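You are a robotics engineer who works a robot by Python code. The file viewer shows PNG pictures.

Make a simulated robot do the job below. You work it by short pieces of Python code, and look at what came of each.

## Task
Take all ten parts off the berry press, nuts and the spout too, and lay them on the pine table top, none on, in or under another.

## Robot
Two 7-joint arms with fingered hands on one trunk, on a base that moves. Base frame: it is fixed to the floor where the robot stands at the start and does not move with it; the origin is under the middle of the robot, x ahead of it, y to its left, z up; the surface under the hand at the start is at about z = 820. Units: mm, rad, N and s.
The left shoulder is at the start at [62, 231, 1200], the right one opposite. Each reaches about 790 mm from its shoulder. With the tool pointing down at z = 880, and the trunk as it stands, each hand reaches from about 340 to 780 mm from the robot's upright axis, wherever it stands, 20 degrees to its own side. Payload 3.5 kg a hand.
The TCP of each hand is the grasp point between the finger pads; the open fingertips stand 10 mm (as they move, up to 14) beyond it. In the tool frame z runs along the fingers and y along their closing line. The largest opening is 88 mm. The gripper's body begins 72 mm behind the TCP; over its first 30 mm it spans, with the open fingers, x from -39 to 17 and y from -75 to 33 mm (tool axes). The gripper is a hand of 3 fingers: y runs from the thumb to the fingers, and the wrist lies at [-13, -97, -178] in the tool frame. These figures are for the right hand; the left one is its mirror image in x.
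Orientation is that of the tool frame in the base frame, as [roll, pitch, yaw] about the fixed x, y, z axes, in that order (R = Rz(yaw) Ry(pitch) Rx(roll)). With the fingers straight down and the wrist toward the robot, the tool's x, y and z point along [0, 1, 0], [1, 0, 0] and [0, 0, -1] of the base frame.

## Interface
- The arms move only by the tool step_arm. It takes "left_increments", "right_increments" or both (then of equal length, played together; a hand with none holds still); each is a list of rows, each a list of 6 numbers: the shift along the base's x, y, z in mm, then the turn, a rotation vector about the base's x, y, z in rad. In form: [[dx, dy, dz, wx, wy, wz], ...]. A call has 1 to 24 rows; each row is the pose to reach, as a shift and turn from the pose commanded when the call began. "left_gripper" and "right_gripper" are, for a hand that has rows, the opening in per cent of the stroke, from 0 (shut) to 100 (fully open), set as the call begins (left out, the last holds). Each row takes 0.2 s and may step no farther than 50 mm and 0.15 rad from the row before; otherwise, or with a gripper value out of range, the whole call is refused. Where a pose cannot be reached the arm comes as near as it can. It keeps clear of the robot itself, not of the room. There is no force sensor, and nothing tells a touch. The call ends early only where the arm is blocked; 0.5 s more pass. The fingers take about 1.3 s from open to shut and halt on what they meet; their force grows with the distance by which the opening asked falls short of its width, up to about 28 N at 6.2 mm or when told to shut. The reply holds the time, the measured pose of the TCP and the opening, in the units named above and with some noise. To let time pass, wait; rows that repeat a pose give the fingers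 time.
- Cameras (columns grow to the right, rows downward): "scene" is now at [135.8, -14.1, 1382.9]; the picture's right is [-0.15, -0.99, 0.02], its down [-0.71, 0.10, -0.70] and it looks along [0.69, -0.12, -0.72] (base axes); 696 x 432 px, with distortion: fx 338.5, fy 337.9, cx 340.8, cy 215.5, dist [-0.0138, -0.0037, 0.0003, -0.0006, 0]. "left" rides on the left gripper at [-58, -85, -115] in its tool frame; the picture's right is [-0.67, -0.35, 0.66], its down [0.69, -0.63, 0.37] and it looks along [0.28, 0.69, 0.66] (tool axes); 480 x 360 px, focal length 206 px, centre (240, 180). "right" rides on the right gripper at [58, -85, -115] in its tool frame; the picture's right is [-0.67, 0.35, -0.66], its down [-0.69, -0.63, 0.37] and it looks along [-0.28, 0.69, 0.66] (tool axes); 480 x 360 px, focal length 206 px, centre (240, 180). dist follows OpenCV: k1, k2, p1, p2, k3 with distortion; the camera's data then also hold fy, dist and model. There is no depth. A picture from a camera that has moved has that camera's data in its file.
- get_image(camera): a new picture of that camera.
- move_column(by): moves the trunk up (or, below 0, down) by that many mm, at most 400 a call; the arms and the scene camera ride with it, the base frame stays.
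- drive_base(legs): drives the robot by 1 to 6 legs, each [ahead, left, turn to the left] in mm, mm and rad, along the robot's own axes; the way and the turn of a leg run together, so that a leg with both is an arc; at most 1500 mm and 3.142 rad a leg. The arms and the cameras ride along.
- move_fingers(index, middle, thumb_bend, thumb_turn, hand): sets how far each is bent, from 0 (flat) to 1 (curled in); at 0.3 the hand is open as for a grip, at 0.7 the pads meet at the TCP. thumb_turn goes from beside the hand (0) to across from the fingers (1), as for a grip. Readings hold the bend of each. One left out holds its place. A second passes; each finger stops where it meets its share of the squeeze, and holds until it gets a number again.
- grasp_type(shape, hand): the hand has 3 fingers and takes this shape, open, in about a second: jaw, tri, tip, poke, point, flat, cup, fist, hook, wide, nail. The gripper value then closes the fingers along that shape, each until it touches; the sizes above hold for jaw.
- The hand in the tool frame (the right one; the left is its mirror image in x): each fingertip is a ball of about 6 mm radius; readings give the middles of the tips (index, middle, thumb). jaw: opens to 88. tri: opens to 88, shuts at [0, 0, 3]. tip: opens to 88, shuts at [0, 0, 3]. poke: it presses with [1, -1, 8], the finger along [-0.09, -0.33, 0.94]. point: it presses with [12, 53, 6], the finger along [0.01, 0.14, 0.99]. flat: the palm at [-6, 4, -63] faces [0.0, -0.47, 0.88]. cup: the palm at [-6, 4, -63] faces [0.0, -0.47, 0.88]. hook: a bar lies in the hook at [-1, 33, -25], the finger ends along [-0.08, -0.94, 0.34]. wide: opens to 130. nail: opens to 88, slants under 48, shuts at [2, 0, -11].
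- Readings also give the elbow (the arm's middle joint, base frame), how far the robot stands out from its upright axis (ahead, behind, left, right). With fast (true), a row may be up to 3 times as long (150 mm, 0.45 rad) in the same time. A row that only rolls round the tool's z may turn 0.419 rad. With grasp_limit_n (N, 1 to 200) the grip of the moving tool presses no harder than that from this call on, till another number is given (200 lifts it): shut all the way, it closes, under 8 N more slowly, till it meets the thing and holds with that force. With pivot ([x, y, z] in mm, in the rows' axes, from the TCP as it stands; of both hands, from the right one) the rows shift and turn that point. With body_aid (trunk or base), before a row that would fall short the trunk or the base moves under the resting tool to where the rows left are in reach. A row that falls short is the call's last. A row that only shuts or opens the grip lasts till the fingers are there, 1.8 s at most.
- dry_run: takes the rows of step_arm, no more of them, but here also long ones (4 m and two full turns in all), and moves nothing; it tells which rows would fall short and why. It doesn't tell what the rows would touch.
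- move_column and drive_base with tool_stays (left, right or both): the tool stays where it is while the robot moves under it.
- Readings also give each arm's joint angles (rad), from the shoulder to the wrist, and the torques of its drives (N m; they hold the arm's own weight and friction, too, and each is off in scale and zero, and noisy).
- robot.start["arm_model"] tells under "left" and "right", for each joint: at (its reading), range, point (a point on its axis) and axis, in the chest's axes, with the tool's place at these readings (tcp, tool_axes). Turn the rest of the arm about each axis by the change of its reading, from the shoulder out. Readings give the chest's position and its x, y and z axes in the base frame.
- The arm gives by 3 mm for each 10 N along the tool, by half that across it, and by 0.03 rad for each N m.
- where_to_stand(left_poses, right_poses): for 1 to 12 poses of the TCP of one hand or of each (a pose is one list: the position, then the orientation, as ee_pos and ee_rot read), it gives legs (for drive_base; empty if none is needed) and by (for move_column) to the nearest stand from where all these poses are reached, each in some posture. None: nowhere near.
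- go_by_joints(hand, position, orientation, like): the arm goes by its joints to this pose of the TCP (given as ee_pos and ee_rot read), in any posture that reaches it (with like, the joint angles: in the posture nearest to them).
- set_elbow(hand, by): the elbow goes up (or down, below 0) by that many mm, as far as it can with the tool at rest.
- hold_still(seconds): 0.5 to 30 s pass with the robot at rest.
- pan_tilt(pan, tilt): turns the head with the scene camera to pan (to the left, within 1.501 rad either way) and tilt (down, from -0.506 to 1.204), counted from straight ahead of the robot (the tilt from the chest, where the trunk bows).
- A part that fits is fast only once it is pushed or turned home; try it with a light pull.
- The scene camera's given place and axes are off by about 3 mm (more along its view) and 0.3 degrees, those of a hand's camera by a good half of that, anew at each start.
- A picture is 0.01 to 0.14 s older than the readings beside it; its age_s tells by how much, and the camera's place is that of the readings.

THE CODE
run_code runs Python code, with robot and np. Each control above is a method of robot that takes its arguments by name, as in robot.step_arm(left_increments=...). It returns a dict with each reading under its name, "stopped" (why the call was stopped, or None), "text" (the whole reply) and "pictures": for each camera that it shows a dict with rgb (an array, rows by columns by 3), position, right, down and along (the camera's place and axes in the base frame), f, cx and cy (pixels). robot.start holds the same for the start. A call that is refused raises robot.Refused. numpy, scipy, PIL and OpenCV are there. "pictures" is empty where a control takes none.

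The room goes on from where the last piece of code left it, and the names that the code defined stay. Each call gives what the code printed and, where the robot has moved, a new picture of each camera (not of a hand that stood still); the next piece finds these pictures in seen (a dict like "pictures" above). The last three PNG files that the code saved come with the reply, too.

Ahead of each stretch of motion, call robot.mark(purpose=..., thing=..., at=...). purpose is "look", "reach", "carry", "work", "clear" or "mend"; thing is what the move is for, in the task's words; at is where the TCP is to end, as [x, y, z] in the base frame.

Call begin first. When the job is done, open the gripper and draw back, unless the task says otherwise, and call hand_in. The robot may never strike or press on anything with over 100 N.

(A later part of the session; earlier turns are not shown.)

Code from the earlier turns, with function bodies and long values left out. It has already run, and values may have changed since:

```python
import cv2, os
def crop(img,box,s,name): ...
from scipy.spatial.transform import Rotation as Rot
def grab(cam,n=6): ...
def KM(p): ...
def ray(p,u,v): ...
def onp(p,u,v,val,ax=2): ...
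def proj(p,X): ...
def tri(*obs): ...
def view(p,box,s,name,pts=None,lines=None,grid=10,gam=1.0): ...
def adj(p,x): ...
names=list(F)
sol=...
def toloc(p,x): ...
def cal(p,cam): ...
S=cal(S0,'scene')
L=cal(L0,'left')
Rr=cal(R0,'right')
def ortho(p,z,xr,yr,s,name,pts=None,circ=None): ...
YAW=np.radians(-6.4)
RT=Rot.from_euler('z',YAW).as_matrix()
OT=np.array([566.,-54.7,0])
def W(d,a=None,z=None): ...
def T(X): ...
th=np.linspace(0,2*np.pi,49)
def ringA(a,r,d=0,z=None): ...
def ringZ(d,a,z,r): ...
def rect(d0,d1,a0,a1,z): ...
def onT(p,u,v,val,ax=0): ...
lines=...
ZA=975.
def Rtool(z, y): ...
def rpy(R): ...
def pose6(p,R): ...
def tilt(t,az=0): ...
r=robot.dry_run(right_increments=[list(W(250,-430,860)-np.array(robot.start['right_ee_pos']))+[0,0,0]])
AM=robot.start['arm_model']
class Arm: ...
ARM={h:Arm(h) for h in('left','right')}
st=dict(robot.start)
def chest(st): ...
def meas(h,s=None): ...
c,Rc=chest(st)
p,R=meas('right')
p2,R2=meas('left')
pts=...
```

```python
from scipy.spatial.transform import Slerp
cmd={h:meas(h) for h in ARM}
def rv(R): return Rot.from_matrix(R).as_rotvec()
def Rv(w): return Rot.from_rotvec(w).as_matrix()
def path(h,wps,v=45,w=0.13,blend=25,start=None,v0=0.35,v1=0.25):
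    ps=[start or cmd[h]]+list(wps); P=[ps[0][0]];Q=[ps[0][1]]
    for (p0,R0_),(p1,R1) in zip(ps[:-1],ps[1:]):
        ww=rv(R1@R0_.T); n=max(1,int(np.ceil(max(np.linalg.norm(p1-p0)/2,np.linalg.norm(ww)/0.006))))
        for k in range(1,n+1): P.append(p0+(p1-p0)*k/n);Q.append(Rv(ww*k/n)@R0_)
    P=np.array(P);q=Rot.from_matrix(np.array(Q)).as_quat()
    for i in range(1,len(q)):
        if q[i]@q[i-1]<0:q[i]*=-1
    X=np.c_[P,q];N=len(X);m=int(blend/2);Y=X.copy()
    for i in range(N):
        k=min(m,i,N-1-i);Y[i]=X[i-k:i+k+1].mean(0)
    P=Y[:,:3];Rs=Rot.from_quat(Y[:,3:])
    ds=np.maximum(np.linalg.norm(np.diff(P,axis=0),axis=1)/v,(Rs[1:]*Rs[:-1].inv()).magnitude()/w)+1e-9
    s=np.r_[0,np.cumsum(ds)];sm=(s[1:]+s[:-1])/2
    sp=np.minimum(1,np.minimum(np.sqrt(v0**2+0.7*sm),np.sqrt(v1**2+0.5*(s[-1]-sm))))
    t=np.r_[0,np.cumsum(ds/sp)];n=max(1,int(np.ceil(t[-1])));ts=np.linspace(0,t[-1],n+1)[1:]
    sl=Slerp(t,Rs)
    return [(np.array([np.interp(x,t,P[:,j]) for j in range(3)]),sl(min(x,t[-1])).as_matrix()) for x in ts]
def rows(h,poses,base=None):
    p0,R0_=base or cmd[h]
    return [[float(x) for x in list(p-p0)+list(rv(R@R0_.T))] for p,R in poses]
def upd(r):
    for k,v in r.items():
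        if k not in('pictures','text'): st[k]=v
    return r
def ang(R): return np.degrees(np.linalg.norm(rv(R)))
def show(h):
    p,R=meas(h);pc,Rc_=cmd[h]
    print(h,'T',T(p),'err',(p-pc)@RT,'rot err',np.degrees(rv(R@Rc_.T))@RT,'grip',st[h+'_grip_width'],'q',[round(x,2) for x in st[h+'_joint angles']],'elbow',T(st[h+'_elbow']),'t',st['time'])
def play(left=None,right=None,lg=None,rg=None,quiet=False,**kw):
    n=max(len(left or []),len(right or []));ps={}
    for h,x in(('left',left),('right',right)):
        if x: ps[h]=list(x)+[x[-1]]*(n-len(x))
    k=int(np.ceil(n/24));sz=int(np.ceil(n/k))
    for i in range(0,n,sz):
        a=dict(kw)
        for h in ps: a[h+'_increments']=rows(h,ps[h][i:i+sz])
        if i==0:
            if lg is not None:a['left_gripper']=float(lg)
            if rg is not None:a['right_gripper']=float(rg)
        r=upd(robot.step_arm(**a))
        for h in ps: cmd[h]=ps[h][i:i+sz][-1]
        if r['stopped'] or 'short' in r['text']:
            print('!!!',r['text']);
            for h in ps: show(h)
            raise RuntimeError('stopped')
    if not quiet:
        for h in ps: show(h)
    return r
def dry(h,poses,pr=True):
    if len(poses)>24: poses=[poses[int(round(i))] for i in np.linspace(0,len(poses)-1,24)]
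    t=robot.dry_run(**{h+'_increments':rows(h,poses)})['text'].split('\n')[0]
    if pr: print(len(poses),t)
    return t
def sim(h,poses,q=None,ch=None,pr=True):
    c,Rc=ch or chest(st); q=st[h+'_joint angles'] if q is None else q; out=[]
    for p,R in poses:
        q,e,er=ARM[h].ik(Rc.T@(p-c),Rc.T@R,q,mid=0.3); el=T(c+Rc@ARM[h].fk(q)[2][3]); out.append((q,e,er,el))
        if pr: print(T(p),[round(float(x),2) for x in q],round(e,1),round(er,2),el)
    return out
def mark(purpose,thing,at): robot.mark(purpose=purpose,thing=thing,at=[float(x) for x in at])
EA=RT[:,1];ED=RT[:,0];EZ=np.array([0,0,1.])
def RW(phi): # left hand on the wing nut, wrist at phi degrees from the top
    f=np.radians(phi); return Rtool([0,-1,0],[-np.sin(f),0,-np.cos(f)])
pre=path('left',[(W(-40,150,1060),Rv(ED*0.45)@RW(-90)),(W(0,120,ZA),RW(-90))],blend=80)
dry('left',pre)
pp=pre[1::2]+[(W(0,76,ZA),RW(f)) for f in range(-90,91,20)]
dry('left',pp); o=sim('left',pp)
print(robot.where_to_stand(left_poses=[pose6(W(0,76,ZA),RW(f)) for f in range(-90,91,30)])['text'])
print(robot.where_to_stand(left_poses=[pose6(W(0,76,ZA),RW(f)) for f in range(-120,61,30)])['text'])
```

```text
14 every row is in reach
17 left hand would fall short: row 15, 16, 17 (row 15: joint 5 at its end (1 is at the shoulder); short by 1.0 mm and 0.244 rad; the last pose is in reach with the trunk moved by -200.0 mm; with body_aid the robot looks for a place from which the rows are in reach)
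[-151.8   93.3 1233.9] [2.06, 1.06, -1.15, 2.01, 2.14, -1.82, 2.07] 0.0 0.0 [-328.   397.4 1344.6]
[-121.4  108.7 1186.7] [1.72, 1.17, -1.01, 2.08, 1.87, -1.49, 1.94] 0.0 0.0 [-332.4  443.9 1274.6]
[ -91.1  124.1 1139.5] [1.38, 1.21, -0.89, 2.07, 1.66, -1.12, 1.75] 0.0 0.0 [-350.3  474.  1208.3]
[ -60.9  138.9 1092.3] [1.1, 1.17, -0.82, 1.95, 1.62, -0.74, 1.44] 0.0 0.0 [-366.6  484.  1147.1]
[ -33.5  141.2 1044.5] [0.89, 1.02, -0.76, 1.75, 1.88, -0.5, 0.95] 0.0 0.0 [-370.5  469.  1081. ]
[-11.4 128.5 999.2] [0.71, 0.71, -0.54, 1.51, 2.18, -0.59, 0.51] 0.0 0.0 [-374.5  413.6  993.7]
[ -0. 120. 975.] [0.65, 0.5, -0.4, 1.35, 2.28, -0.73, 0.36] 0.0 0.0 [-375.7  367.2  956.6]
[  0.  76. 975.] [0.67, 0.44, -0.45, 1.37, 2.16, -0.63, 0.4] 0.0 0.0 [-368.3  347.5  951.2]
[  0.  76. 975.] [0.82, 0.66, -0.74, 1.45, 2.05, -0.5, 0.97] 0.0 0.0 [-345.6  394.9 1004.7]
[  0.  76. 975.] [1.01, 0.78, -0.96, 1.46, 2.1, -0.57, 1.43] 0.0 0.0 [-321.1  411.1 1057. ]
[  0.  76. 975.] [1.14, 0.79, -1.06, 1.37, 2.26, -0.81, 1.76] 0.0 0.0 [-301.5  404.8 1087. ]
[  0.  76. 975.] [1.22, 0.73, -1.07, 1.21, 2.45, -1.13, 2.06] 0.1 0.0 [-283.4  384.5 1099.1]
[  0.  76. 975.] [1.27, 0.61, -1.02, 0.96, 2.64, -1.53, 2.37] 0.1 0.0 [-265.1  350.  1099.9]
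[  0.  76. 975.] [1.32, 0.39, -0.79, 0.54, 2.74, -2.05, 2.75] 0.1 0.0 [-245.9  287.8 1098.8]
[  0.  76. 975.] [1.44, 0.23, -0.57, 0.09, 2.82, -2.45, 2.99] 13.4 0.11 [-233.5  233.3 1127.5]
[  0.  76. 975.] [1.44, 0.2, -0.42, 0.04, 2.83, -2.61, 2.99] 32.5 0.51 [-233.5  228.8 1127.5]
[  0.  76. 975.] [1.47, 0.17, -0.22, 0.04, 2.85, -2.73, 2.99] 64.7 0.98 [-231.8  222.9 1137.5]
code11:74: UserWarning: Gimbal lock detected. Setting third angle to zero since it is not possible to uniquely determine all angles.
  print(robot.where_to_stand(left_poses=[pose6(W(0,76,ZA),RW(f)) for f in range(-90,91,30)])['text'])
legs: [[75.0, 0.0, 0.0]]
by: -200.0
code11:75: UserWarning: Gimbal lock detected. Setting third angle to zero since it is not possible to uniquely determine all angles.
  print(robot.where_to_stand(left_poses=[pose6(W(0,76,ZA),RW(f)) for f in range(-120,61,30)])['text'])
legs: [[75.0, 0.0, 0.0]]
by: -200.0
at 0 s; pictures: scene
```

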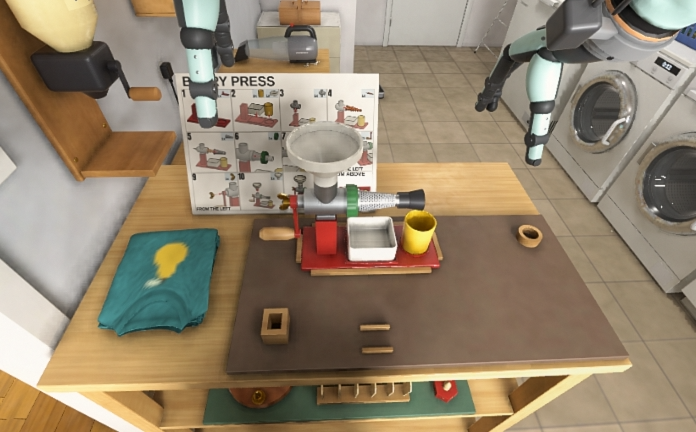

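```python
import re,time,warnings
warnings.filterwarnings('ignore')
def need(wx,wz):
    R=RT.T@tilt(45); wr=np.array([wx,-234,wz]); p=wr-R@np.array([-13,-97,-178])
    t=dry('right',[(p,R)],False); m=re.search(r'trunk moved by (-?[\d.]+)',t)
    return 0 if 'every row' in t else (float(m.group(1)) if m else None)
t0=time.time()
for wz in (750,900,1050):
    print(wz,[(x,need(x,wz)) for x in range(440,900,20)],time.time()-t0)
```

```text
750 [(440, None), (460, None), (480, -50.0), (500, -100.0), (520, -100.0), (540, -100.0), (560, -150.0), (580, -150.0), (600, -150.0), (620, -200.0), (640, -200.0), (660, -200.0), (680, -250.0), (700, -250.0), (720, -250.0), (740, -250.0), (760, -250.0), (780, -150.0), (800, -150.0), (820, -150.0), (840, -150.0), (860, -150.0), (880, -150.0)] 5.490727186203003
900 [(440, None), (460, None), (480, None), (500, None), (520, None), (540, None), (560, None), (580, None), (600, -100.0), (620, -100.0), (640, -150.0), (660, -150.0), (680, -200.0), (700, -200.0), (720, -250.0), (740, -200.0), (760, -250.0), (780, -250.0), (800, -150.0), (820, -150.0), (840, -150.0), (860, -150.0), (880, -150.0)] 11.678287506103516
1050 [(440, None), (460, None), (480, None), (500, None), (520, None), (540, None), (560, None), (580, None), (600, None), (620, None), (640, None), (660, -150.0), (680, -200.0), (700, -250.0), (720, -150.0), (740, -200.0), (760, -150.0), (780, None), (800, -150.0), (820, -150.0), (840, -150.0), (860, -150.0), (880, None)] 17.231572151184082
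at 0 s; pictures: scene
```

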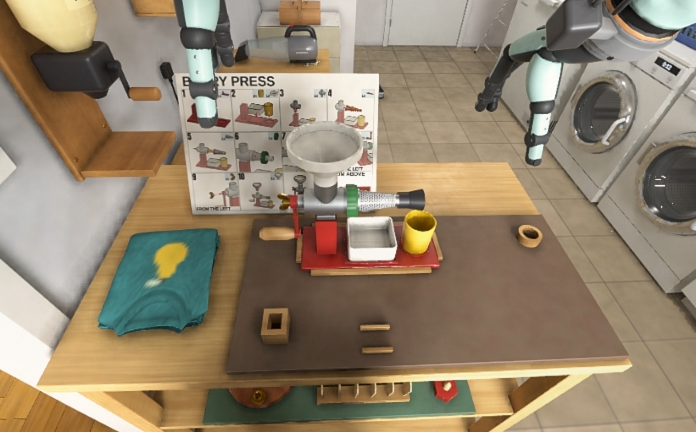

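```python
CH150=(np.array([52.,-1,1046]),Rv([0,0.28,0]))
def Rh(az,el,side):
    # near-horizontal tool; el>0 points up; side=+1: fingers on the left (thumb right), -1: fingers on the right
    a=np.radians(az);e=np.radians(el)
    return Rtool([np.cos(a)*np.cos(e),np.sin(a)*np.cos(e),np.sin(e)],side*np.array([-np.sin(a),np.cos(a),0]))
for side,az,az2 in((-1,30,-20),(1,0,0)):
    print('side',side)
    Rg=Rh(az,15,side); Rp=Rh(az2,-15,-side); pg=W(0,0,1033)
    w1=path('right',[(pg-Rg[:,2]*90,Rg),(pg,Rg)])
    o=sim('right',w1,pr=False); dry('right',w1); print(o[-1])
    o=sim('right',[(pg,Rg)],q=o[-1][0],ch=CH150)
    for sg in(1,-1):
        Rm=Rv(Rh((az+az2)/2,0,side)[:,2]*sg*np.pi/2)@Rh((az+az2)/2,0,side)
        w2=path('right',[(pg+[0,0,60],Rg),(W(60,-260,1080),Rm),(W(220,-400,960),Rp),(W(220,-400,884),Rp)],start=(pg,Rg))
        print(' sg',sg); sim('right',w2[::4]+w2[-1:],q=o[-1][0],ch=CH150)
view(S,(295,155,355,215),18,'a.png',lines=[ringZ(0,0,z,19) for z in(1023,1043)],gam=1.8)
```

```text
side -1
20 right hand would fall short: row 6, 7, 8, 9, 10, 11, 12, 13, 14, 15, 16, 17, 18, 19, 20 (row 6: joint 4, 5 at its end (1 is at the shoulder); short by 7.0 mm and 0.052 rad; another posture of the arm reaches the last pose; with body_aid the robot looks for a place from which the rows are in reach)
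(array([ 2.2, -0.2, -2.6,  1.7, -2.9,  2. ,  1. ]), np.float64(46.604678601845805), np.float64(0.16355766324172694), array([-266.9,  -25.6, 1258. ]))
[   0.    0. 1033.] [2.76, 0.06, -2.56, 2.09, -2.85, 1.94, 0.98] 10.5 0.03 [-273.1  -44.7 1248.1]
 sg 1
[   0.   -0. 1056.] [2.82, 0.11, -2.56, 2.11, -2.85, 1.9, 0.96] 5.9 0.02 [-280.9  -56.9 1266.1]
[  16.   -69.1 1089.5] [2.86, 0.55, -2.51, 2.23, -2.85, 1.71, 1.09] 1.8 0.01 [-266.1 -177.4 1313.9]
[  35.3 -152.9 1085.4] [2.66, 1.18, -2.24, 2.29, -2.85, 1.59, 0.97] 2.1 0.01 [-249.3 -360.9 1263. ]
[  54.6 -236.6 1081.2] [1.31, 1.45, -0.55, 2.16, -2.72, 1.74, 0.41] 0.1 0.0 [-252.1 -472.2 1072.8]
[  95.  -290.7 1053.7] [0.97, 1.39, -0.21, 1.96, -2.48, 1.43, 0.65] 0.0 0.0 [-271.  -485.9 1024. ]
[ 143.2 -332.8 1017.6] [0.83, 1.22, -0.07, 1.74, -2.38, 1.16, 0.91] 0.0 0.0 [-268.7 -474.5  969.6]
[ 191.4 -375.   981.4] [0.83, 1.01, 0.06, 1.46, -2.27, 0.95, 1.06] 0.0 0.0 [-253.  -443.4  924. ]
[ 220.  -400.   900.4] [0.81, 0.83, 0.15, 1.22, -2.09, 0.75, 0.99] 0.0 0.0 [-247.6 -409.2  883.1]
[ 220. -400.  884.] [0.8, 0.81, 0.15, 1.2, -2.06, 0.72, 0.95] 0.0 0.0 [-249.8 -405.6  876.6]
 sg -1
[   0.   -0. 1056.] [2.82, 0.11, -2.56, 2.11, -2.85, 1.9, 0.96] 5.9 0.02 [-280.9  -56.9 1266.1]
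[  14.9  -64.7 1089.8] [2.9, 0.16, -2.56, 2.23, -2.85, 1.92, 0.67] 66.8 0.17 [-298.4  -68.2 1287.6]
[  33.  -143.  1085.9] [2.92, -0.04, -2.56, 2.4, -2.85, 1.95, 0.55] 178.0 0.42 [-320.1  -21.9 1260.6]
[  51.1 -221.3 1081.9] [2.88, -0.39, -2.56, 2.5, -2.85, 1.9, 0.65] 309.2 0.77 [-354.1   43.2 1182. ]
[  86.4 -283.1 1060.2] [2.85, -0.39, -2.56, 2.5, -2.85, 1.83, 0.46] 369.6 0.96 [-348.7   43.1 1177.9]
[ 137.9 -328.2 1021.6] [2.86, -0.39, -2.56, 2.5, -2.85, 1.61, 0.26] 430.9 1.07 [-350.7   43.1 1179.4]
[ 189.5 -373.3  982.9] [2.81, -0.39, -2.56, 2.5, -2.85, 1.39, -0.14] 498.1 1.02 [-341.6   42.8 1172.4]
[ 220.  -400.   900.4] [2.65, -0.39, -2.56, 2.5, -2.85, 1.29, -0.53] 540.0 0.93 [-312.7   40.2 1144.8]
[ 220. -400.  884.] [2.62, -0.39, -2.56, 2.5, -2.85, 1.3, -0.54] 540.1 0.94 [-308.3   39.5 1139.9]
side 1
21 right hand would fall short: row 7, 8, 9, 10, 11, 12, 13, 14, 15, 16, 17, 18, 19, 20, 21 (row 7: joint 1, 3, 4 at its end (1 is at the shoulder); short by 6.0 mm and 0.052 rad; another posture of the arm reaches the last pose; with body_aid the robot looks for a place from which the rows are in reach)
(array([ 2.5, -0.4, -2.6,  2. , -2.9,  1.8, -1.5]), np.float64(106.5682231180147), np.float64(0.7016420146146566), array([-355.6,   30. , 1287. ]))
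[   0.    0. 1033.] [2.96, -0.39, -2.56, 2.36, -2.85, 1.72, -1.46] 147.4 0.56 [-370.2   43.2 1192.6]
 sg 1
[   0.    -0.  1056.3] [2.96, -0.39, -2.56, 2.41, -2.85, 1.7, -1.48] 178.0 0.57 [-370.2   43.2 1192.6]
[  16.1  -69.8 1089.5] [2.96, -0.39, -2.56, 2.5, -2.85, 1.86, -0.96] 208.0 0.64 [-370.2   43.2 1192.6]
[  35.5 -154.  1085.3] [2.96, -0.39, -2.56, 2.5, -2.85, 1.96, -0.33] 237.5 0.7 [-370.2   43.2 1192.6]
[  54.9 -238.1 1081.1] [2.86, -0.39, -2.56, 2.5, -2.85, 1.96, 0.27] 317.3 0.81 [-351.6   43.1 1180.1]
[  98.4 -293.6 1051.2] [2.77, 0.18, -2.56, 2.39, -2.85, 1.97, 0.13] 276.2 0.63 [-264.   -76.4 1267.6]
[ 150.1 -338.9 1012.4] [2.5, 0.82, -2.56, 1.87, -2.85, 1.76, -0.03] 113.4 0.5 [-191.5 -267.8 1240.9]
[ 201.9 -384.2  973.6] [2.25, 1.04, -2.56, 1.51, -2.85, 1.34, 0.18] 15.0 0.19 [-179.6 -341.7 1181.6]
[ 220. -400.  884.] [2.01, 0.96, -2.56, 1.3, -2.85, 1.16, 0.42] 9.6 0.09 [-155.5 -335.4 1120.7]
[ 220. -400.  884.] [2.01, 0.96, -2.56, 1.3, -2.85, 1.16, 0.42] 9.6 0.09 [-155.5 -335.4 1120.7]
 sg -1
[   0.    -0.  1056.3] [2.96, -0.39, -2.56, 2.41, -2.85, 1.7, -1.48] 178.0 0.57 [-370.2   43.2 1192.6]
[  16.1  -69.8 1089.5] [2.79, 1.23, -2.36, 2.37, -2.85, 0.92, -2.99] 66.1 0.61 [-273.1 -374.4 1274.3]
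[  35.5 -154.  1085.3] [2.96, 1.14, -2.56, 2.25, -2.85, 0.43, -2.99] 94.4 0.55 [-295.6 -352.3 1304.2]
[  54.9 -238.1 1081.1] [2.96, 0.91, -2.56, 2.31, -2.85, -0.12, -2.99] 310.5 0.87 [-288.6 -286.7 1325.4]
[  98.4 -293.6 1051.2] [2.96, 0.75, -2.56, 2.17, -2.85, -0.59, -2.93] 397.5 1.16 [-287.8 -239.9 1332. ]
[ 150.1 -338.9 1012.4] [2.96, 0.4, -2.56, 2.25, -2.85, -0.71, -2.99] 501.9 1.27 [-297.7 -135.5 1322.6]
[ 201.9 -384.2  973.6] [2.96, -0.39, -2.56, 2.46, -2.85, -0.0, -2.99] 534.5 0.86 [-370.2   43.2 1192.6]
[ 220. -400.  884.] [2.85, -0.39, -2.56, 2.32, -2.85, -0.11, -2.99] 560.3 1.04 [-348.8   43.1 1178. ]
[ 220. -400.  884.] [2.85, -0.39, -2.56, 2.32, -2.85, -0.11, -2.99] 560.3 1.04 [-348.8   43.1 1178. ]
at 0 s; pictures: scene, a.png
```

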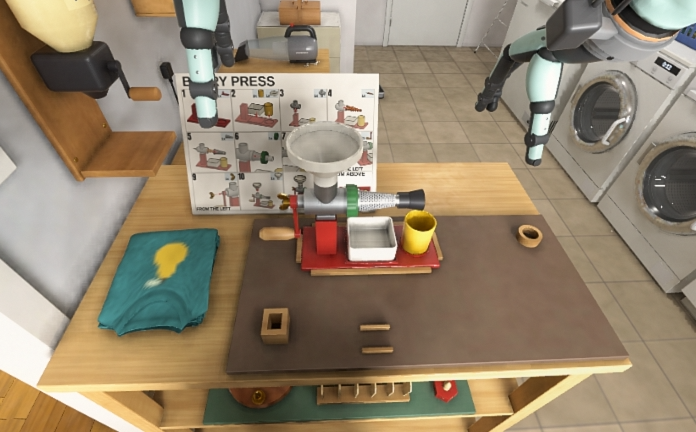

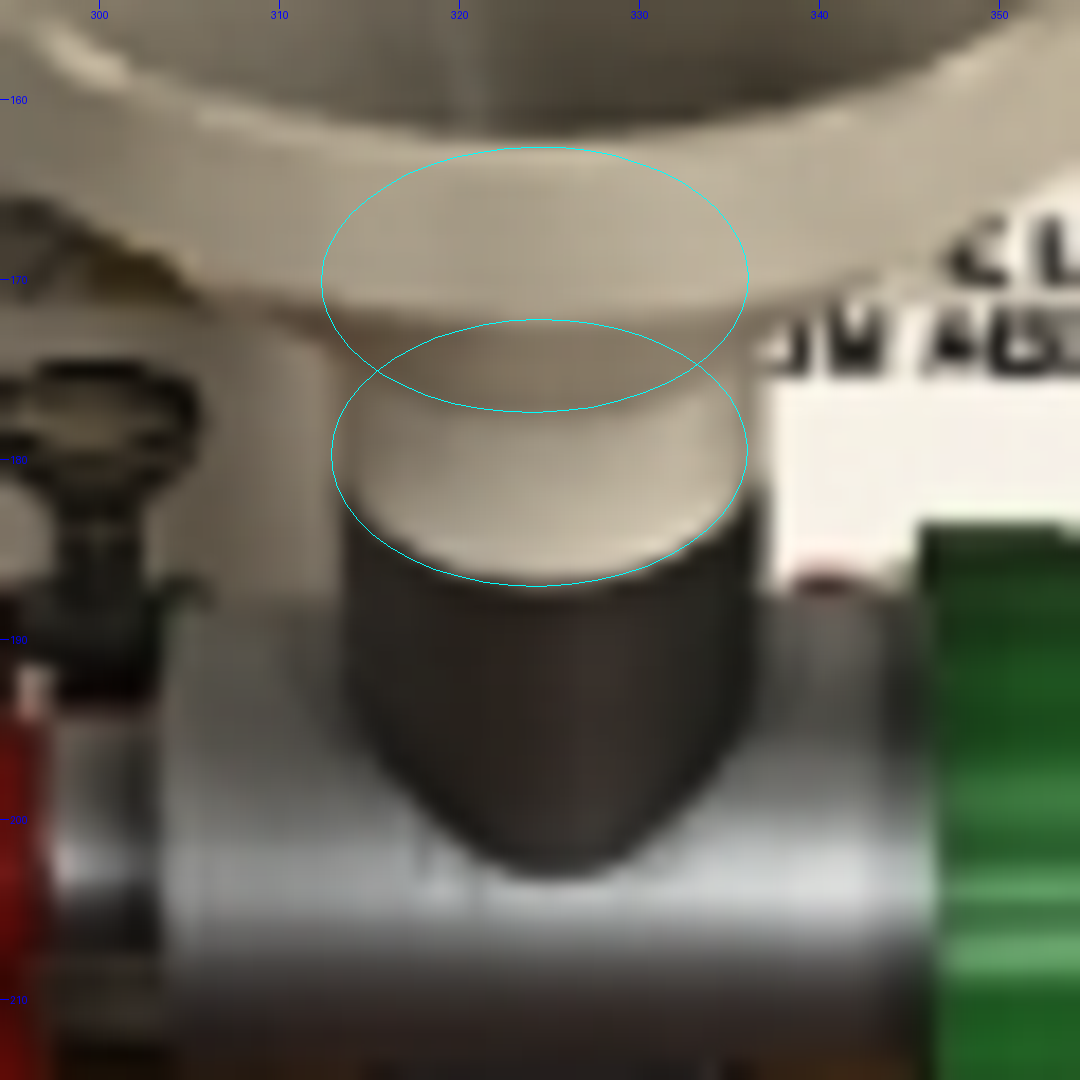

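```python
rng=np.random.default_rng(0)
def sols(h,p,R,ch,n=40,zmin=940):
    c,Rc=ch;A=ARM[h];out=[]
    for i in range(n):
        q=A.rng[:,0]+(A.rng[:,1]-A.rng[:,0])*rng.uniform(.1,.9,7)
        q,e,er=A.ik(Rc.T@(p-c),Rc.T@R,q,it=40)
        if e<1 and er<.01:
            el=T(c+Rc@A.fk(q)[2][3]); m=np.minimum(q-A.rng[:,0],A.rng[:,1]-q).min()
            if el[2]>zmin: out.append((m,q,el))
    return out
def best(h,p,R,ch,name='',n=40,zmin=940):
    o=sols(h,p,R,ch,n,zmin); res={}
    for b in(1,-1):
        x=[s for s in o if s[1][5]*b>0]
        if x:
            m,q,el=max(x,key=lambda s:s[0]); res[b]=q; print(name,b,round(m,2),[round(float(v),2) for v in q],el.round())
    if not res: print(name,'none')
    return res
t0=time.time()
for az in(20,45,60): best('right',W(0,0,1033),Rh(az,20,-1),CH150,f'gN{az}')
for az in(0,20): best('right',W(0,0,1033),Rh(az,20,1),CH150,f'gP{az}')
for az in(-30,0,30): best('right',W(230,-400,884),Rh(az,-20,1),CH150,f'pN{az}')
for az in(-30,0,30): best('right',W(230,-400,884),Rh(az,-20,-1),CH150,f'pP{az}')
print(time.time()-t0)
```

```text
gN20 1 0.01 [2.71, -0.0, -2.55, 1.95, -2.74, 2.08, 0.86] [-268.  -31. 1228.]
gN45 1 0.33 [1.29, 0.78, -1.14, 2.19, 1.89, 1.93, -0.51] [-167. -333.  943.]
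gN45 -1 0.33 [2.22, 0.7, -2.16, 2.18, 0.92, -2.47, -1.17] [-150. -239. 1172.]
gN60 1 0.29 [1.31, 0.97, -1.19, 2.22, 2.11, 1.51, -0.11] [-178. -379.  976.]
gN60 -1 0.3 [1.22, 0.94, -1.09, 2.22, -0.18, -1.45, -2.47] [-186. -379.  953.]
gP0 1 0.2 [1.36, 1.01, -1.17, 2.27, 2.26, 1.18, 2.8] [-177. -384.  993.]
gP0 -1 0.25 [1.17, 0.92, -0.95, 2.27, -0.22, -1.06, 0.06] [-191. -380.  942.]
gP20 1 0.32 [1.89, 1.22, -1.84, 2.19, 1.81, 1.01, -2.55] [-188. -397. 1118.]
gP20 -1 0.34 [1.04, 1.04, -0.78, 2.18, -0.54, -0.38, 0.15] [-219. -419.  942.]
pN-30 1 0.6 [1.69, 1.34, -1.88, 1.24, 2.26, 0.28, -1.76] [-214. -438. 1084.]
pN-30 -1 1.21 [1.37, 1.35, -1.35, 1.24, -0.11, -0.16, 0.59] [-229. -454. 1043.]
pN0 1 0.64 [1.44, 1.22, -1.53, 0.68, 0.02, 0.94, -0.18] [-201. -426. 1031.]
pN0 -1 0.64 [1.42, 0.56, 1.48, 0.68, 0.86, -1.77, -2.31] [-153. -312.  963.]
pN30 none
pP-30 1 0.63 [1.32, 0.58, -0.47, 0.67, 2.13, 1.77, -0.83] [-153. -282.  943.]
pP-30 -1 0.3 [1.41, 0.69, -0.92, 0.67, 0.52, -1.82, -2.7] [-147. -297.  970.]
pP0 1 0.04 [2.01, 0.96, -2.53, 1.24, -2.82, 1.08, 0.29] [-156. -337. 1121.]
pP0 -1 0.39 [1.76, -0.01, 1.98, 1.25, -0.34, -0.17, 0.31] [-154. -120.  995.]
pP30 1 0.1 [1.77, 1.3, -2.12, 1.25, 2.77, 0.56, 0.56] [-205. -426. 1092.]
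pP30 -1 0.54 [1.55, 0.13, 1.73, 1.26, 0.27, -0.99, 0.27] [-150. -181.  949.]
2.1279067993164062
at 0 s; pictures: none, as the robot has not moved
```

```python
view(L,(0,0,480,360),2.8,'a.png',grid=20)
view(S,(0,0,240,432),3,'b.png',grid=20)
```

```text
at 0 s; pictures: a.png, b.png
```

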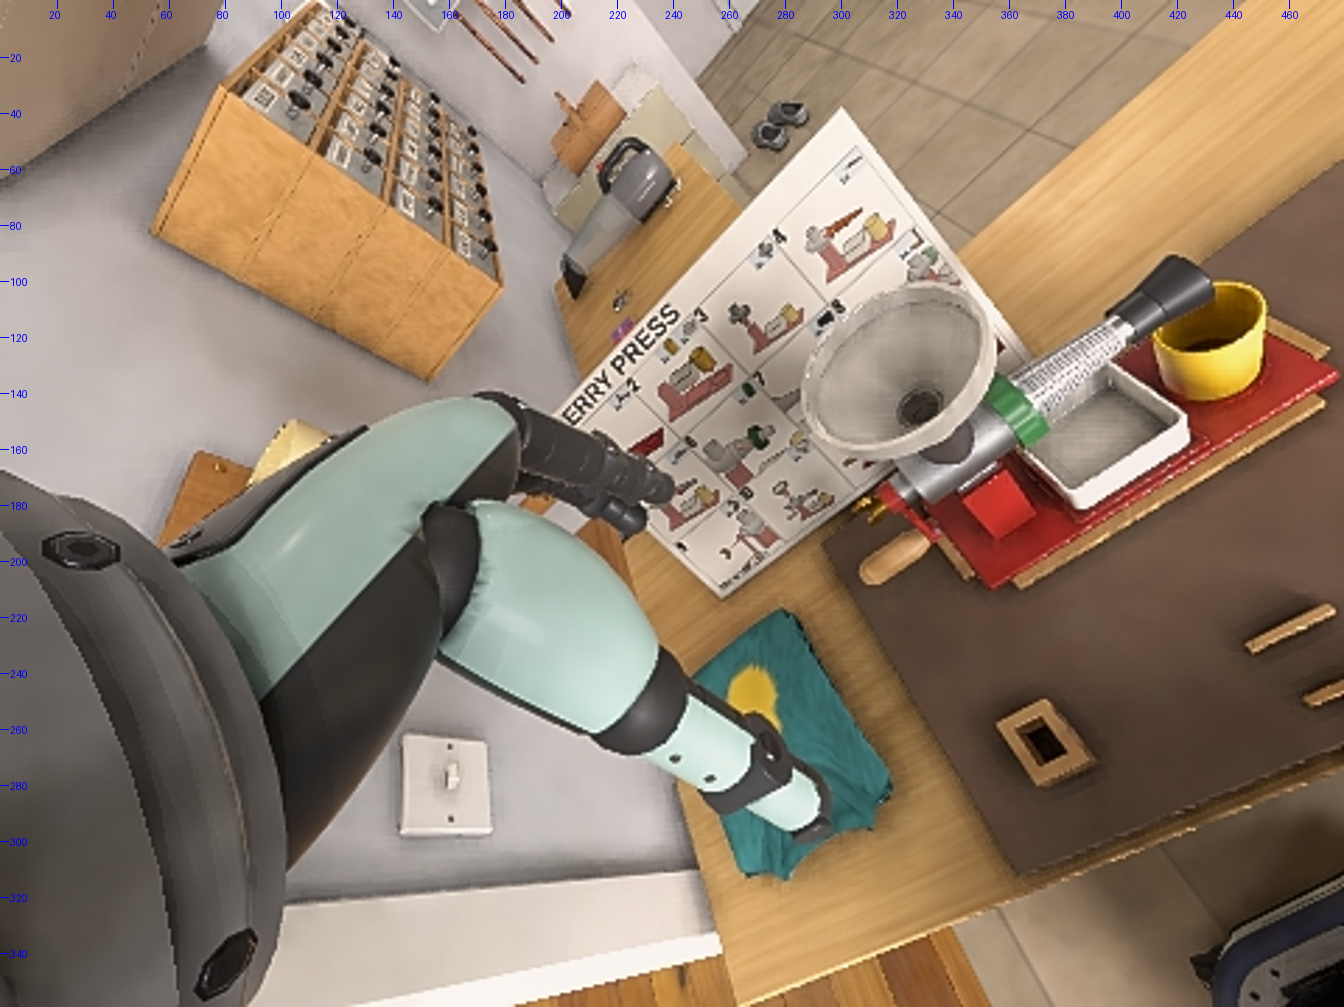

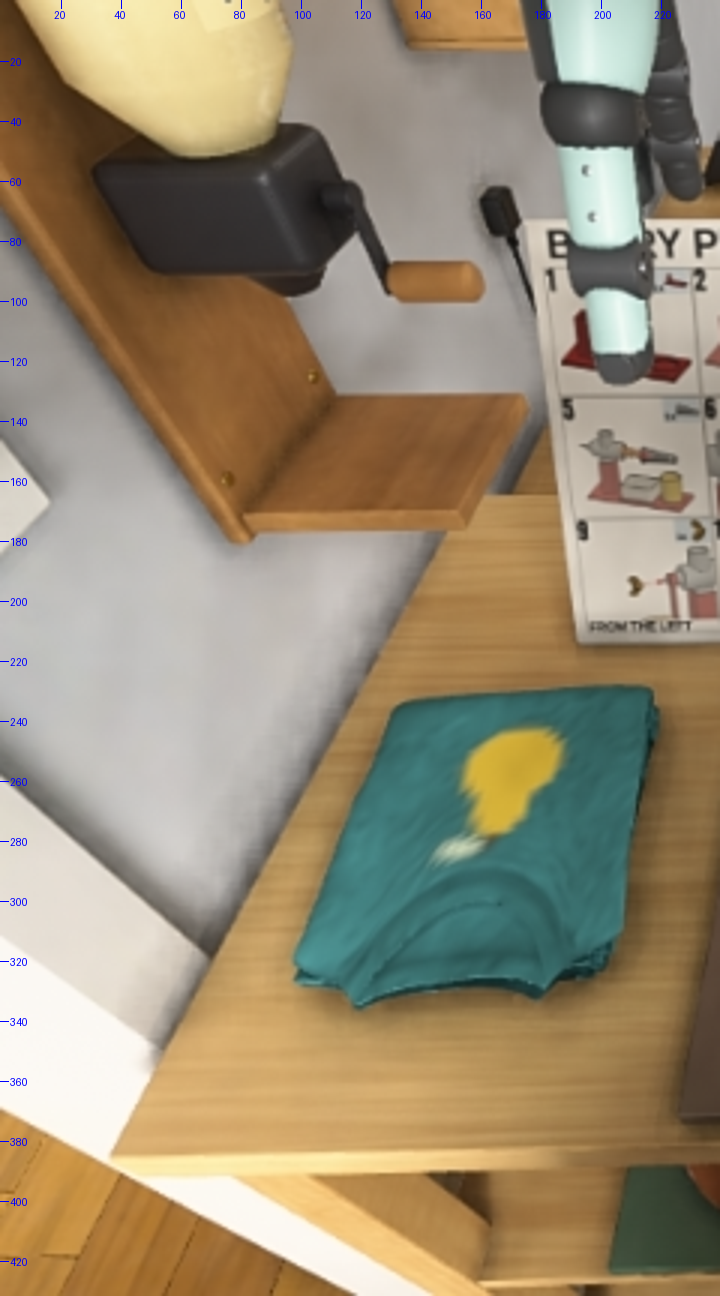

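```python
def vline(obs):
    A=[];b=[]
    for p,u,v in obs:
        o,r=ray(p,u,v);n=np.array([-r[1],r[0]]);n/=np.linalg.norm(n);A.append(n);b.append(n@o[:2])
    return T(np.r_[np.linalg.lstsq(np.array(A),np.array(b),rcond=None)[0],0])
print('casing far',vline([(S,0,259),(S,69,318),(L,102,323),(L,250,310.5)]))
print('casing near',vline([(S,0,313),(S,53,349),(L,165,352),(L,256,333)]))
print('jamb',vline([(S,0,369),(S,36,385),(L,185,359),(L,257,340)]))
print('switch',T(tri((S,16,166.5),(L,175,264.5))[0]),tri((S,16,166.5),(L,175,264.5))[1])
for n,(u,v) in dict(millFL=(80,180),millBL=(110,131)).items(): print(n,onT(S,u,v,475,1))
z=onT(S,80,176,470,1)[2]
for n,(u,v) in dict(shelfFR=(153,171),shelfBR=(175,132)).items(): print(n,onT(S,u,v,z,2))
print('mill handle',onT(S,160,93,140,0),onT(S,160,93,100,0))
for n,(u,v) in dict(s1=(98,326),s2=(119,335),s3=(150,328),s4=(179,332),s5=(202,322),s6=(207,305),s7=(218,245),e1=(37,384.5),e2=(225,380)).items(): print(n,onT(S,u,v,822,2))
```

```text
casing far [-127.5  462.8    0. ]
casing near [-185.3  459.6    0. ]
jamb [-186.3  597.4    0. ]
switch [ -14.5  456.3 1066.7] [3.9 3.9]
millFL [ 90.2 475.  955.7]
millBL [240.5 475.  971.2]
shelfFR [102.4 334.9 965.4]
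shelfBR [242.3 334.5 965.4]
mill handle [ 140.   283.2 1106.6] [ 100.   263.  1125.9]
s1 [-146.9  398.9  822. ]
s2 [-164.3  355.5  822. ]
s3 [-152.7  307.   822. ]
s4 [-161.3  254.7  822. ]
s5 [-143.8  219.7  822. ]
s6 [-110.6  218.7  822. ]
s7 [ 30.7 228.6 822. ]
e1 [-242.9  450.8  822. ]
e2 [-242.6  160.3  822. ]
at 0 s; pictures: none, as the robot has not moved
```

```python
def CHe(dx,dy,by):
    xs=np.interp(-by,[0,100,150,200,250],[62,88,112,143,172]);pt=np.interp(-by,[0,100,150,200,250],[.114,.21,.28,.35,.42])
    R=Rv([0,pt,0]);return np.array([xs+dx,dy-1,1200+by])-R@[54,0,27],R
for dx,dy,by in((30,-90,-150),(40,-50,-100)):
    ch=CHe(dx,dy,by);print('== stand',dx,dy,by)
    for f in(-125,-90,0,55,70): best('left',W(0,76,ZA),RW(f),ch,f'wing{f}',n=50,zmin=930)
    best('left',W(-225,190,835),tilt(0,-90),ch,'crank');best('left',W(-200,300,880),tilt(0,-70),ch,'B2');best('left',W(-60,190,835),tilt(0,-30),ch,'C')
```

```text
== stand 30 -90 -150
wing-125 1 0.71 [0.98, 1.19, -0.88, 1.8, 0.51, 0.68, 1.53] [-309.  410.  954.]
wing-125 -1 0.71 [1.1, 1.24, -1.06, 1.81, -2.09, -0.76, -1.37] [-302.  412.  979.]
wing-90 1 0.54 [1.09, 1.36, -0.94, 1.97, 0.44, 0.25, 2.42] [-323.  427. 1004.]
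wing-90 -1 0.53 [1.25, 1.41, -1.15, 1.98, -2.19, -0.32, -0.9] [-317.  426. 1031.]
wing0 1 0.9 [1.12, 0.88, -0.29, 1.62, -1.85, 1.89, -1.45] [-244.  352.  933.]
wing0 -1 0.2 [1.31, 1.15, -0.74, 1.63, 2.66, -1.5, 2.58] [-259.  389. 1009.]
wing55 1 0.75 [1.66, 1.0, -1.29, 1.15, -1.03, 2.11, -1.34] [-203.  335. 1053.]
wing55 -1 0.03 [1.95, 1.0, -1.85, 1.14, -2.42, -2.06, 2.98] [-199.  318. 1111.]
wing70 1 0.57 [1.85, 0.94, -1.75, 1.03, -0.76, 2.29, -1.45] [-188.  309. 1084.]
wing70 -1 0.17 [1.76, 0.95, -1.55, 1.03, -2.35, -2.29, -2.84] [-190.  316. 1066.]
crank 1 0.23 [-0.92, 1.98, 0.95, 2.26, -1.06, 0.95, 1.63] [-430.  435. 1129.]
crank -1 0.22 [-0.45, 2.02, 0.47, 2.29, 2.65, -0.9, -1.07] [-425.  430. 1142.]
B2 1 0.37 [1.29, 2.13, -1.27, 2.15, -0.92, 1.1, 1.5] [-490.  427. 1155.]
B2 -1 0.32 [0.01, 1.35, 0.52, 2.08, 2.54, -1.77, -0.31] [-490.  450.  972.]
C 1 0.03 [2.18, -0.37, 2.18, 2.17, 1.52, 2.05, 0.44] [-196.  -27. 1067.]
C -1 0.34 [1.13, 1.52, -0.91, 2.17, 1.57, -0.99, 0.67] [-351.  439. 1047.]
== stand 40 -50 -100
wing-125 1 0.84 [0.81, 0.9, -0.75, 1.67, 0.14, 0.61, 1.72] [-316.  405.  930.]
wing-125 -1 0.83 [1.1, 1.06, -1.21, 1.68, -2.02, -0.82, -1.49] [-286.  421. 1002.]
wing-90 1 0.64 [0.99, 1.13, -0.97, 1.88, 0.41, 0.19, 2.33] [-313.  439. 1003.]
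wing-90 -1 0.63 [1.23, 1.21, -1.3, 1.88, -1.9, -0.36, -1.27] [-296.  440. 1053.]
wing0 1 0.94 [1.15, 0.91, -0.65, 1.57, -1.59, 1.53, -1.4] [-255.  393. 1002.]
wing0 -1 0.39 [1.18, 0.94, -0.7, 1.57, 2.47, -1.48, 2.6] [-255.  397. 1012.]
wing55 1 0.85 [1.74, 0.84, -1.72, 1.03, -0.72, 1.99, -1.51] [-194.  331. 1117.]
wing55 -1 0.28 [1.97, 0.74, -2.27, 1.02, -2.12, -2.04, 2.72] [-185.  294. 1163.]
wing70 1 0.61 [1.67, 0.76, -1.64, 0.88, -0.82, 2.25, -1.43] [-185.  314. 1091.]
crank 1 0.18 [0.58, 1.45, -0.56, 2.33, -1.65, 1.2, 1.96] [-416.  487. 1042.]
crank -1 0.19 [0.52, 1.4, -0.47, 2.33, 2.15, -1.27, -0.48] [-420.  485. 1026.]
B2 1 0.37 [0.04, 1.46, 0.17, 2.14, -1.59, 1.39, 1.89] [-491.  493. 1044.]
B2 -1 0.37 [0.02, 1.5, 0.16, 2.14, 2.35, -1.35, -0.5] [-491.  494. 1055.]
C 1 0.4 [1.9, 1.33, -2.04, 2.11, -2.34, 0.52, -2.31] [-294.  428. 1176.]
C -1 0.42 [0.77, 1.09, -0.57, 2.09, 1.41, -1.35, 0.74] [-344.  444.  969.]
at 0 s; pictures: none, as the robot has not moved
```

```python
def RA(psi,beta):
    # right hand about the press axis: psi = where the hand stands (0 top, -90 front), beta = lean toward the housing; thumb on the front side
    R=Rtool([0,np.sin(np.radians(beta)),-np.cos(np.radians(beta))],[1,0,0]); return Rv(EA*np.radians(psi))@R
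def RZ(deg): return Rv(EZ*np.radians(deg))
ch=CHe(30,-90,-150)
best('right',W(0,0,1083),tilt(0,0),ch,'hop0');best('right',W(0,0,1083),tilt(0,45),ch,'hop45')
for yaw in(0,-20):
    best('right',W(220,-270,876),RZ(yaw)@RA(0,62),ch,f'hopLay{yaw}')
for psi in(-30,0,90,120): best('right',W(0,-143,ZA),RA(psi,90),ch,f'spout{psi}')
for psi in(-70,-40,0,40,70): best('right',W(0,-46,ZA),RA(psi,42),ch,f'ring{psi}')
for yaw in(0,-30,30): best('right',W(265,-400,830),RZ(yaw)@RA(0,-48),ch,f'ringLay{yaw}')
best('right',W(250,-450,840),tilt(0,0),ch,'vertFar');best('right',W(140,-400,880),tilt(0,0),ch,'vertNear')
```

```text
hop0 1 0.57 [2.4, 0.66, -1.43, 1.51, -2.23, 1.91, -2.28] [-144. -294. 1228.]
hop0 -1 0.7 [2.26, 0.62, -1.22, 1.51, 2.11, -2.13, 2.19] [-124. -291. 1195.]
hop45 1 0.06 [1.82, 0.49, -0.56, 1.56, -2.81, 2.23, 2.92] [ -89. -291. 1071.]
hop45 -1 0.9 [1.96, 0.66, -0.83, 1.56, 1.97, -1.9, 1.25] [ -96. -325. 1120.]
hopLay0 1 0.56 [1.72, 0.15, 1.9, 1.06, 2.25, 1.93, 2.05] [ -98. -255.  991.]
hopLay0 -1 0.48 [1.77, 1.13, -2.0, 1.06, -2.38, -0.66, -0.48] [-133. -471. 1073.]
hopLay-20 1 0.76 [1.29, 1.24, -1.14, 1.44, -2.1, 0.22, -1.49] [-174. -524. 1009.]
hopLay-20 -1 0.72 [1.73, 1.26, -1.84, 1.44, -0.89, -0.15, -2.2] [-156. -503. 1080.]
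spout-30 1 0.4 [0.94, 1.31, -0.95, 2.11, 1.38, 0.58, 0.72] [-224. -561.  976.]
spout-30 -1 0.41 [0.8, 1.23, -0.76, 2.1, -1.59, -0.44, -2.13] [-235. -559.  945.]
spout0 1 0.27 [1.06, 1.44, -0.98, 2.24, 2.29, 0.36, 0.51] [-228. -570. 1017.]
spout0 -1 0.27 [1.18, 1.47, -1.13, 2.25, -0.76, -0.42, -2.3] [-224. -568. 1035.]
spout90 1 0.59 [1.14, 1.23, -0.58, 1.92, -1.46, 1.26, -0.99] [-188. -536.  997.]
spout90 -1 0.13 [2.5, -0.14, 2.44, 1.93, -0.34, -2.55, 1.64] [-190. -119. 1173.]
spout120 1 0.82 [1.13, 1.02, -0.46, 1.69, -1.48, 1.71, -0.87] [-163. -498.  959.]
spout120 -1 0.21 [2.34, 1.22, -2.3, 1.7, -2.65, -1.22, 2.22] [-173. -468. 1194.]
ring-70 1 0.25 [1.24, 0.93, -1.23, 2.26, 1.95, 1.32, -1.47] [-143. -461.  945.]
ring-70 -1 0.25 [1.43, 0.97, -1.44, 2.26, -0.39, -1.48, 2.59] [-127. -454.  988.]
ring-40 1 0.16 [2.08, 1.03, -1.87, 2.36, 2.61, 1.47, -0.94] [-126. -424. 1147.]
ring-40 -1 0.16 [1.28, 0.93, -0.97, 2.35, 0.37, -1.41, 2.28] [-136. -457.  960.]
ring0 1 0.36 [2.36, 1.11, -1.93, 2.16, -2.45, 0.73, -0.89] [-161. -431. 1211.]
ring0 -1 0.38 [1.29, 0.77, -0.58, 2.14, 1.37, -1.73, 2.22] [-122. -419.  950.]
ring40 1 0.81 [1.57, 0.88, -0.81, 1.71, -2.0, 1.64, -1.91] [-106. -419. 1030.]
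ring40 -1 0.73 [1.58, 0.88, -0.82, 1.71, 2.13, -1.63, 2.22] [-107. -420. 1032.]
ring70 1 0.94 [1.69, 0.82, -1.03, 1.33, -1.54, 1.79, -2.06] [ -97. -391. 1052.]
ring70 -1 0.25 [1.55, 0.7, -0.73, 1.32, 2.61, -2.03, 2.4] [ -96. -375. 1007.]
ringLay0 1 0.27 [1.76, 0.01, 1.8, 0.76, 0.83, 0.72, 2.73] [-110. -213.  994.]
ringLay0 -1 0.73 [1.76, 0.74, -1.81, 0.77, 1.26, -1.28, 0.97] [ -92. -366. 1042.]
ringLay-30 none
ringLay30 1 0.37 [1.88, -0.04, 2.05, 1.2, 2.19, 0.61, 0.98] [-116. -188. 1019.]
ringLay30 -1 1.16 [1.33, 0.99, -0.98, 1.19, 0.78, -1.07, 0.38] [-137. -469.  981.]
vertFar 1 0.74 [1.57, 0.35, 1.31, 0.79, 2.12, 1.46, 2.1] [ -95. -323.  979.]
vertFar -1 0.76 [1.6, 1.11, -1.4, 0.79, 1.88, -0.94, 0.44] [-132. -473. 1048.]
vertNear 1 0.38 [1.7, 1.5, -1.49, 1.63, -2.1, 1.03, -2.62] [-206. -548. 1104.]
vertNear -1 0.9 [1.06, 1.28, -0.52, 1.61, 1.5, -1.51, 1.06] [-202. -549.  996.]
at 0 s; pictures: none, as the robot has not moved
```

```python
mark('reach','hopper',W(0,0,1085))
r=upd(robot.drive_base(legs=[[30,-90,0]])); print(r['text'])
cmd={h:meas(h) for h in ARM}
S1=cal(grab('scene',6),'scene')
def model():
    l=[ringA(a,r) for a,r in [(38,22),(-37,28.5),(-55.5,28.5),(-56,18),(-121,11),(-126,14),(-146,14),(-171,19),(50,11),(62,11)]]
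    l+=[ringZ(0,0,1099,56.5),ringZ(0,0,1082,56.5),ringZ(0,0,1024,19),ringZ(0,-179,921,28.5),rect(-41,41,-128,-42,888),rect(-52,54,-218,48,848),rect(-234,92,-494,158,835),rect(-243,312,-503,451,820)]
    return l
view(S1,(150,90,450,300),4.5,'a.png',lines=model())
```

```text
time: 1.7
left_ee_pos: [432.8, -46.9, 1267.1]
left_ee_rot: [-3.141, -0.003, 1.571]
left_grip_width: 87.6
left_shape: jaw
left_bend: [0.3, 0.3, 0.3, 0.97]
left_fingertips: [[-5.3, 49.0, 2.3], [8.9, 50.0, 3.1], [-0.3, -49.5, 1.3]]
left_joint angles: [2.288, 0.984, -1.257, 1.923, 2.356, -2.011, 2.128]
left_joint torques: [12.87, 2.46, 4.14, -3.17, -0.33, -0.03, -0.01]
left_elbow: [297.6, 250.5, 1387.9]
right_ee_pos: [441.3, -318.5, 1202.4]
right_ee_rot: [-3.139, -0.004, 1.572]
right_grip_width: 87.7
right_shape: jaw
right_bend: [0.3, 0.3, 0.3, 0.97]
right_fingertips: [[5.0, 49.8, 2.7], [-9.3, 49.9, 2.8], [-0.1, -49.9, 0.8]]
right_joint angles: [1.667, 1.491, -0.812, 2.22, -2.224, 1.99, -2.648]
right_joint torques: [7.98, 3.55, 2.9, -2.58, -0.66, -0.14, -0.08]
right_elbow: [234.7, -574.8, 1284.6]
trunk travel left (down, up): [-250.0, 205.0]
robot x, y, heading: [33.6, -91.3, -0.004]
stands out: [475.0, 252.0, 395.0, 551.0]
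chest position: [37.1, -93.8, 1172.2]
chest axes: [[0.9934, 0.0002, -0.115], [0.0001, 1.0, 0.0027], [0.115, -0.0027, 0.9934]]
head pan, tilt: [-0.154, 0.688]
at 2 s; pictures: scene, right, left, a.png
```

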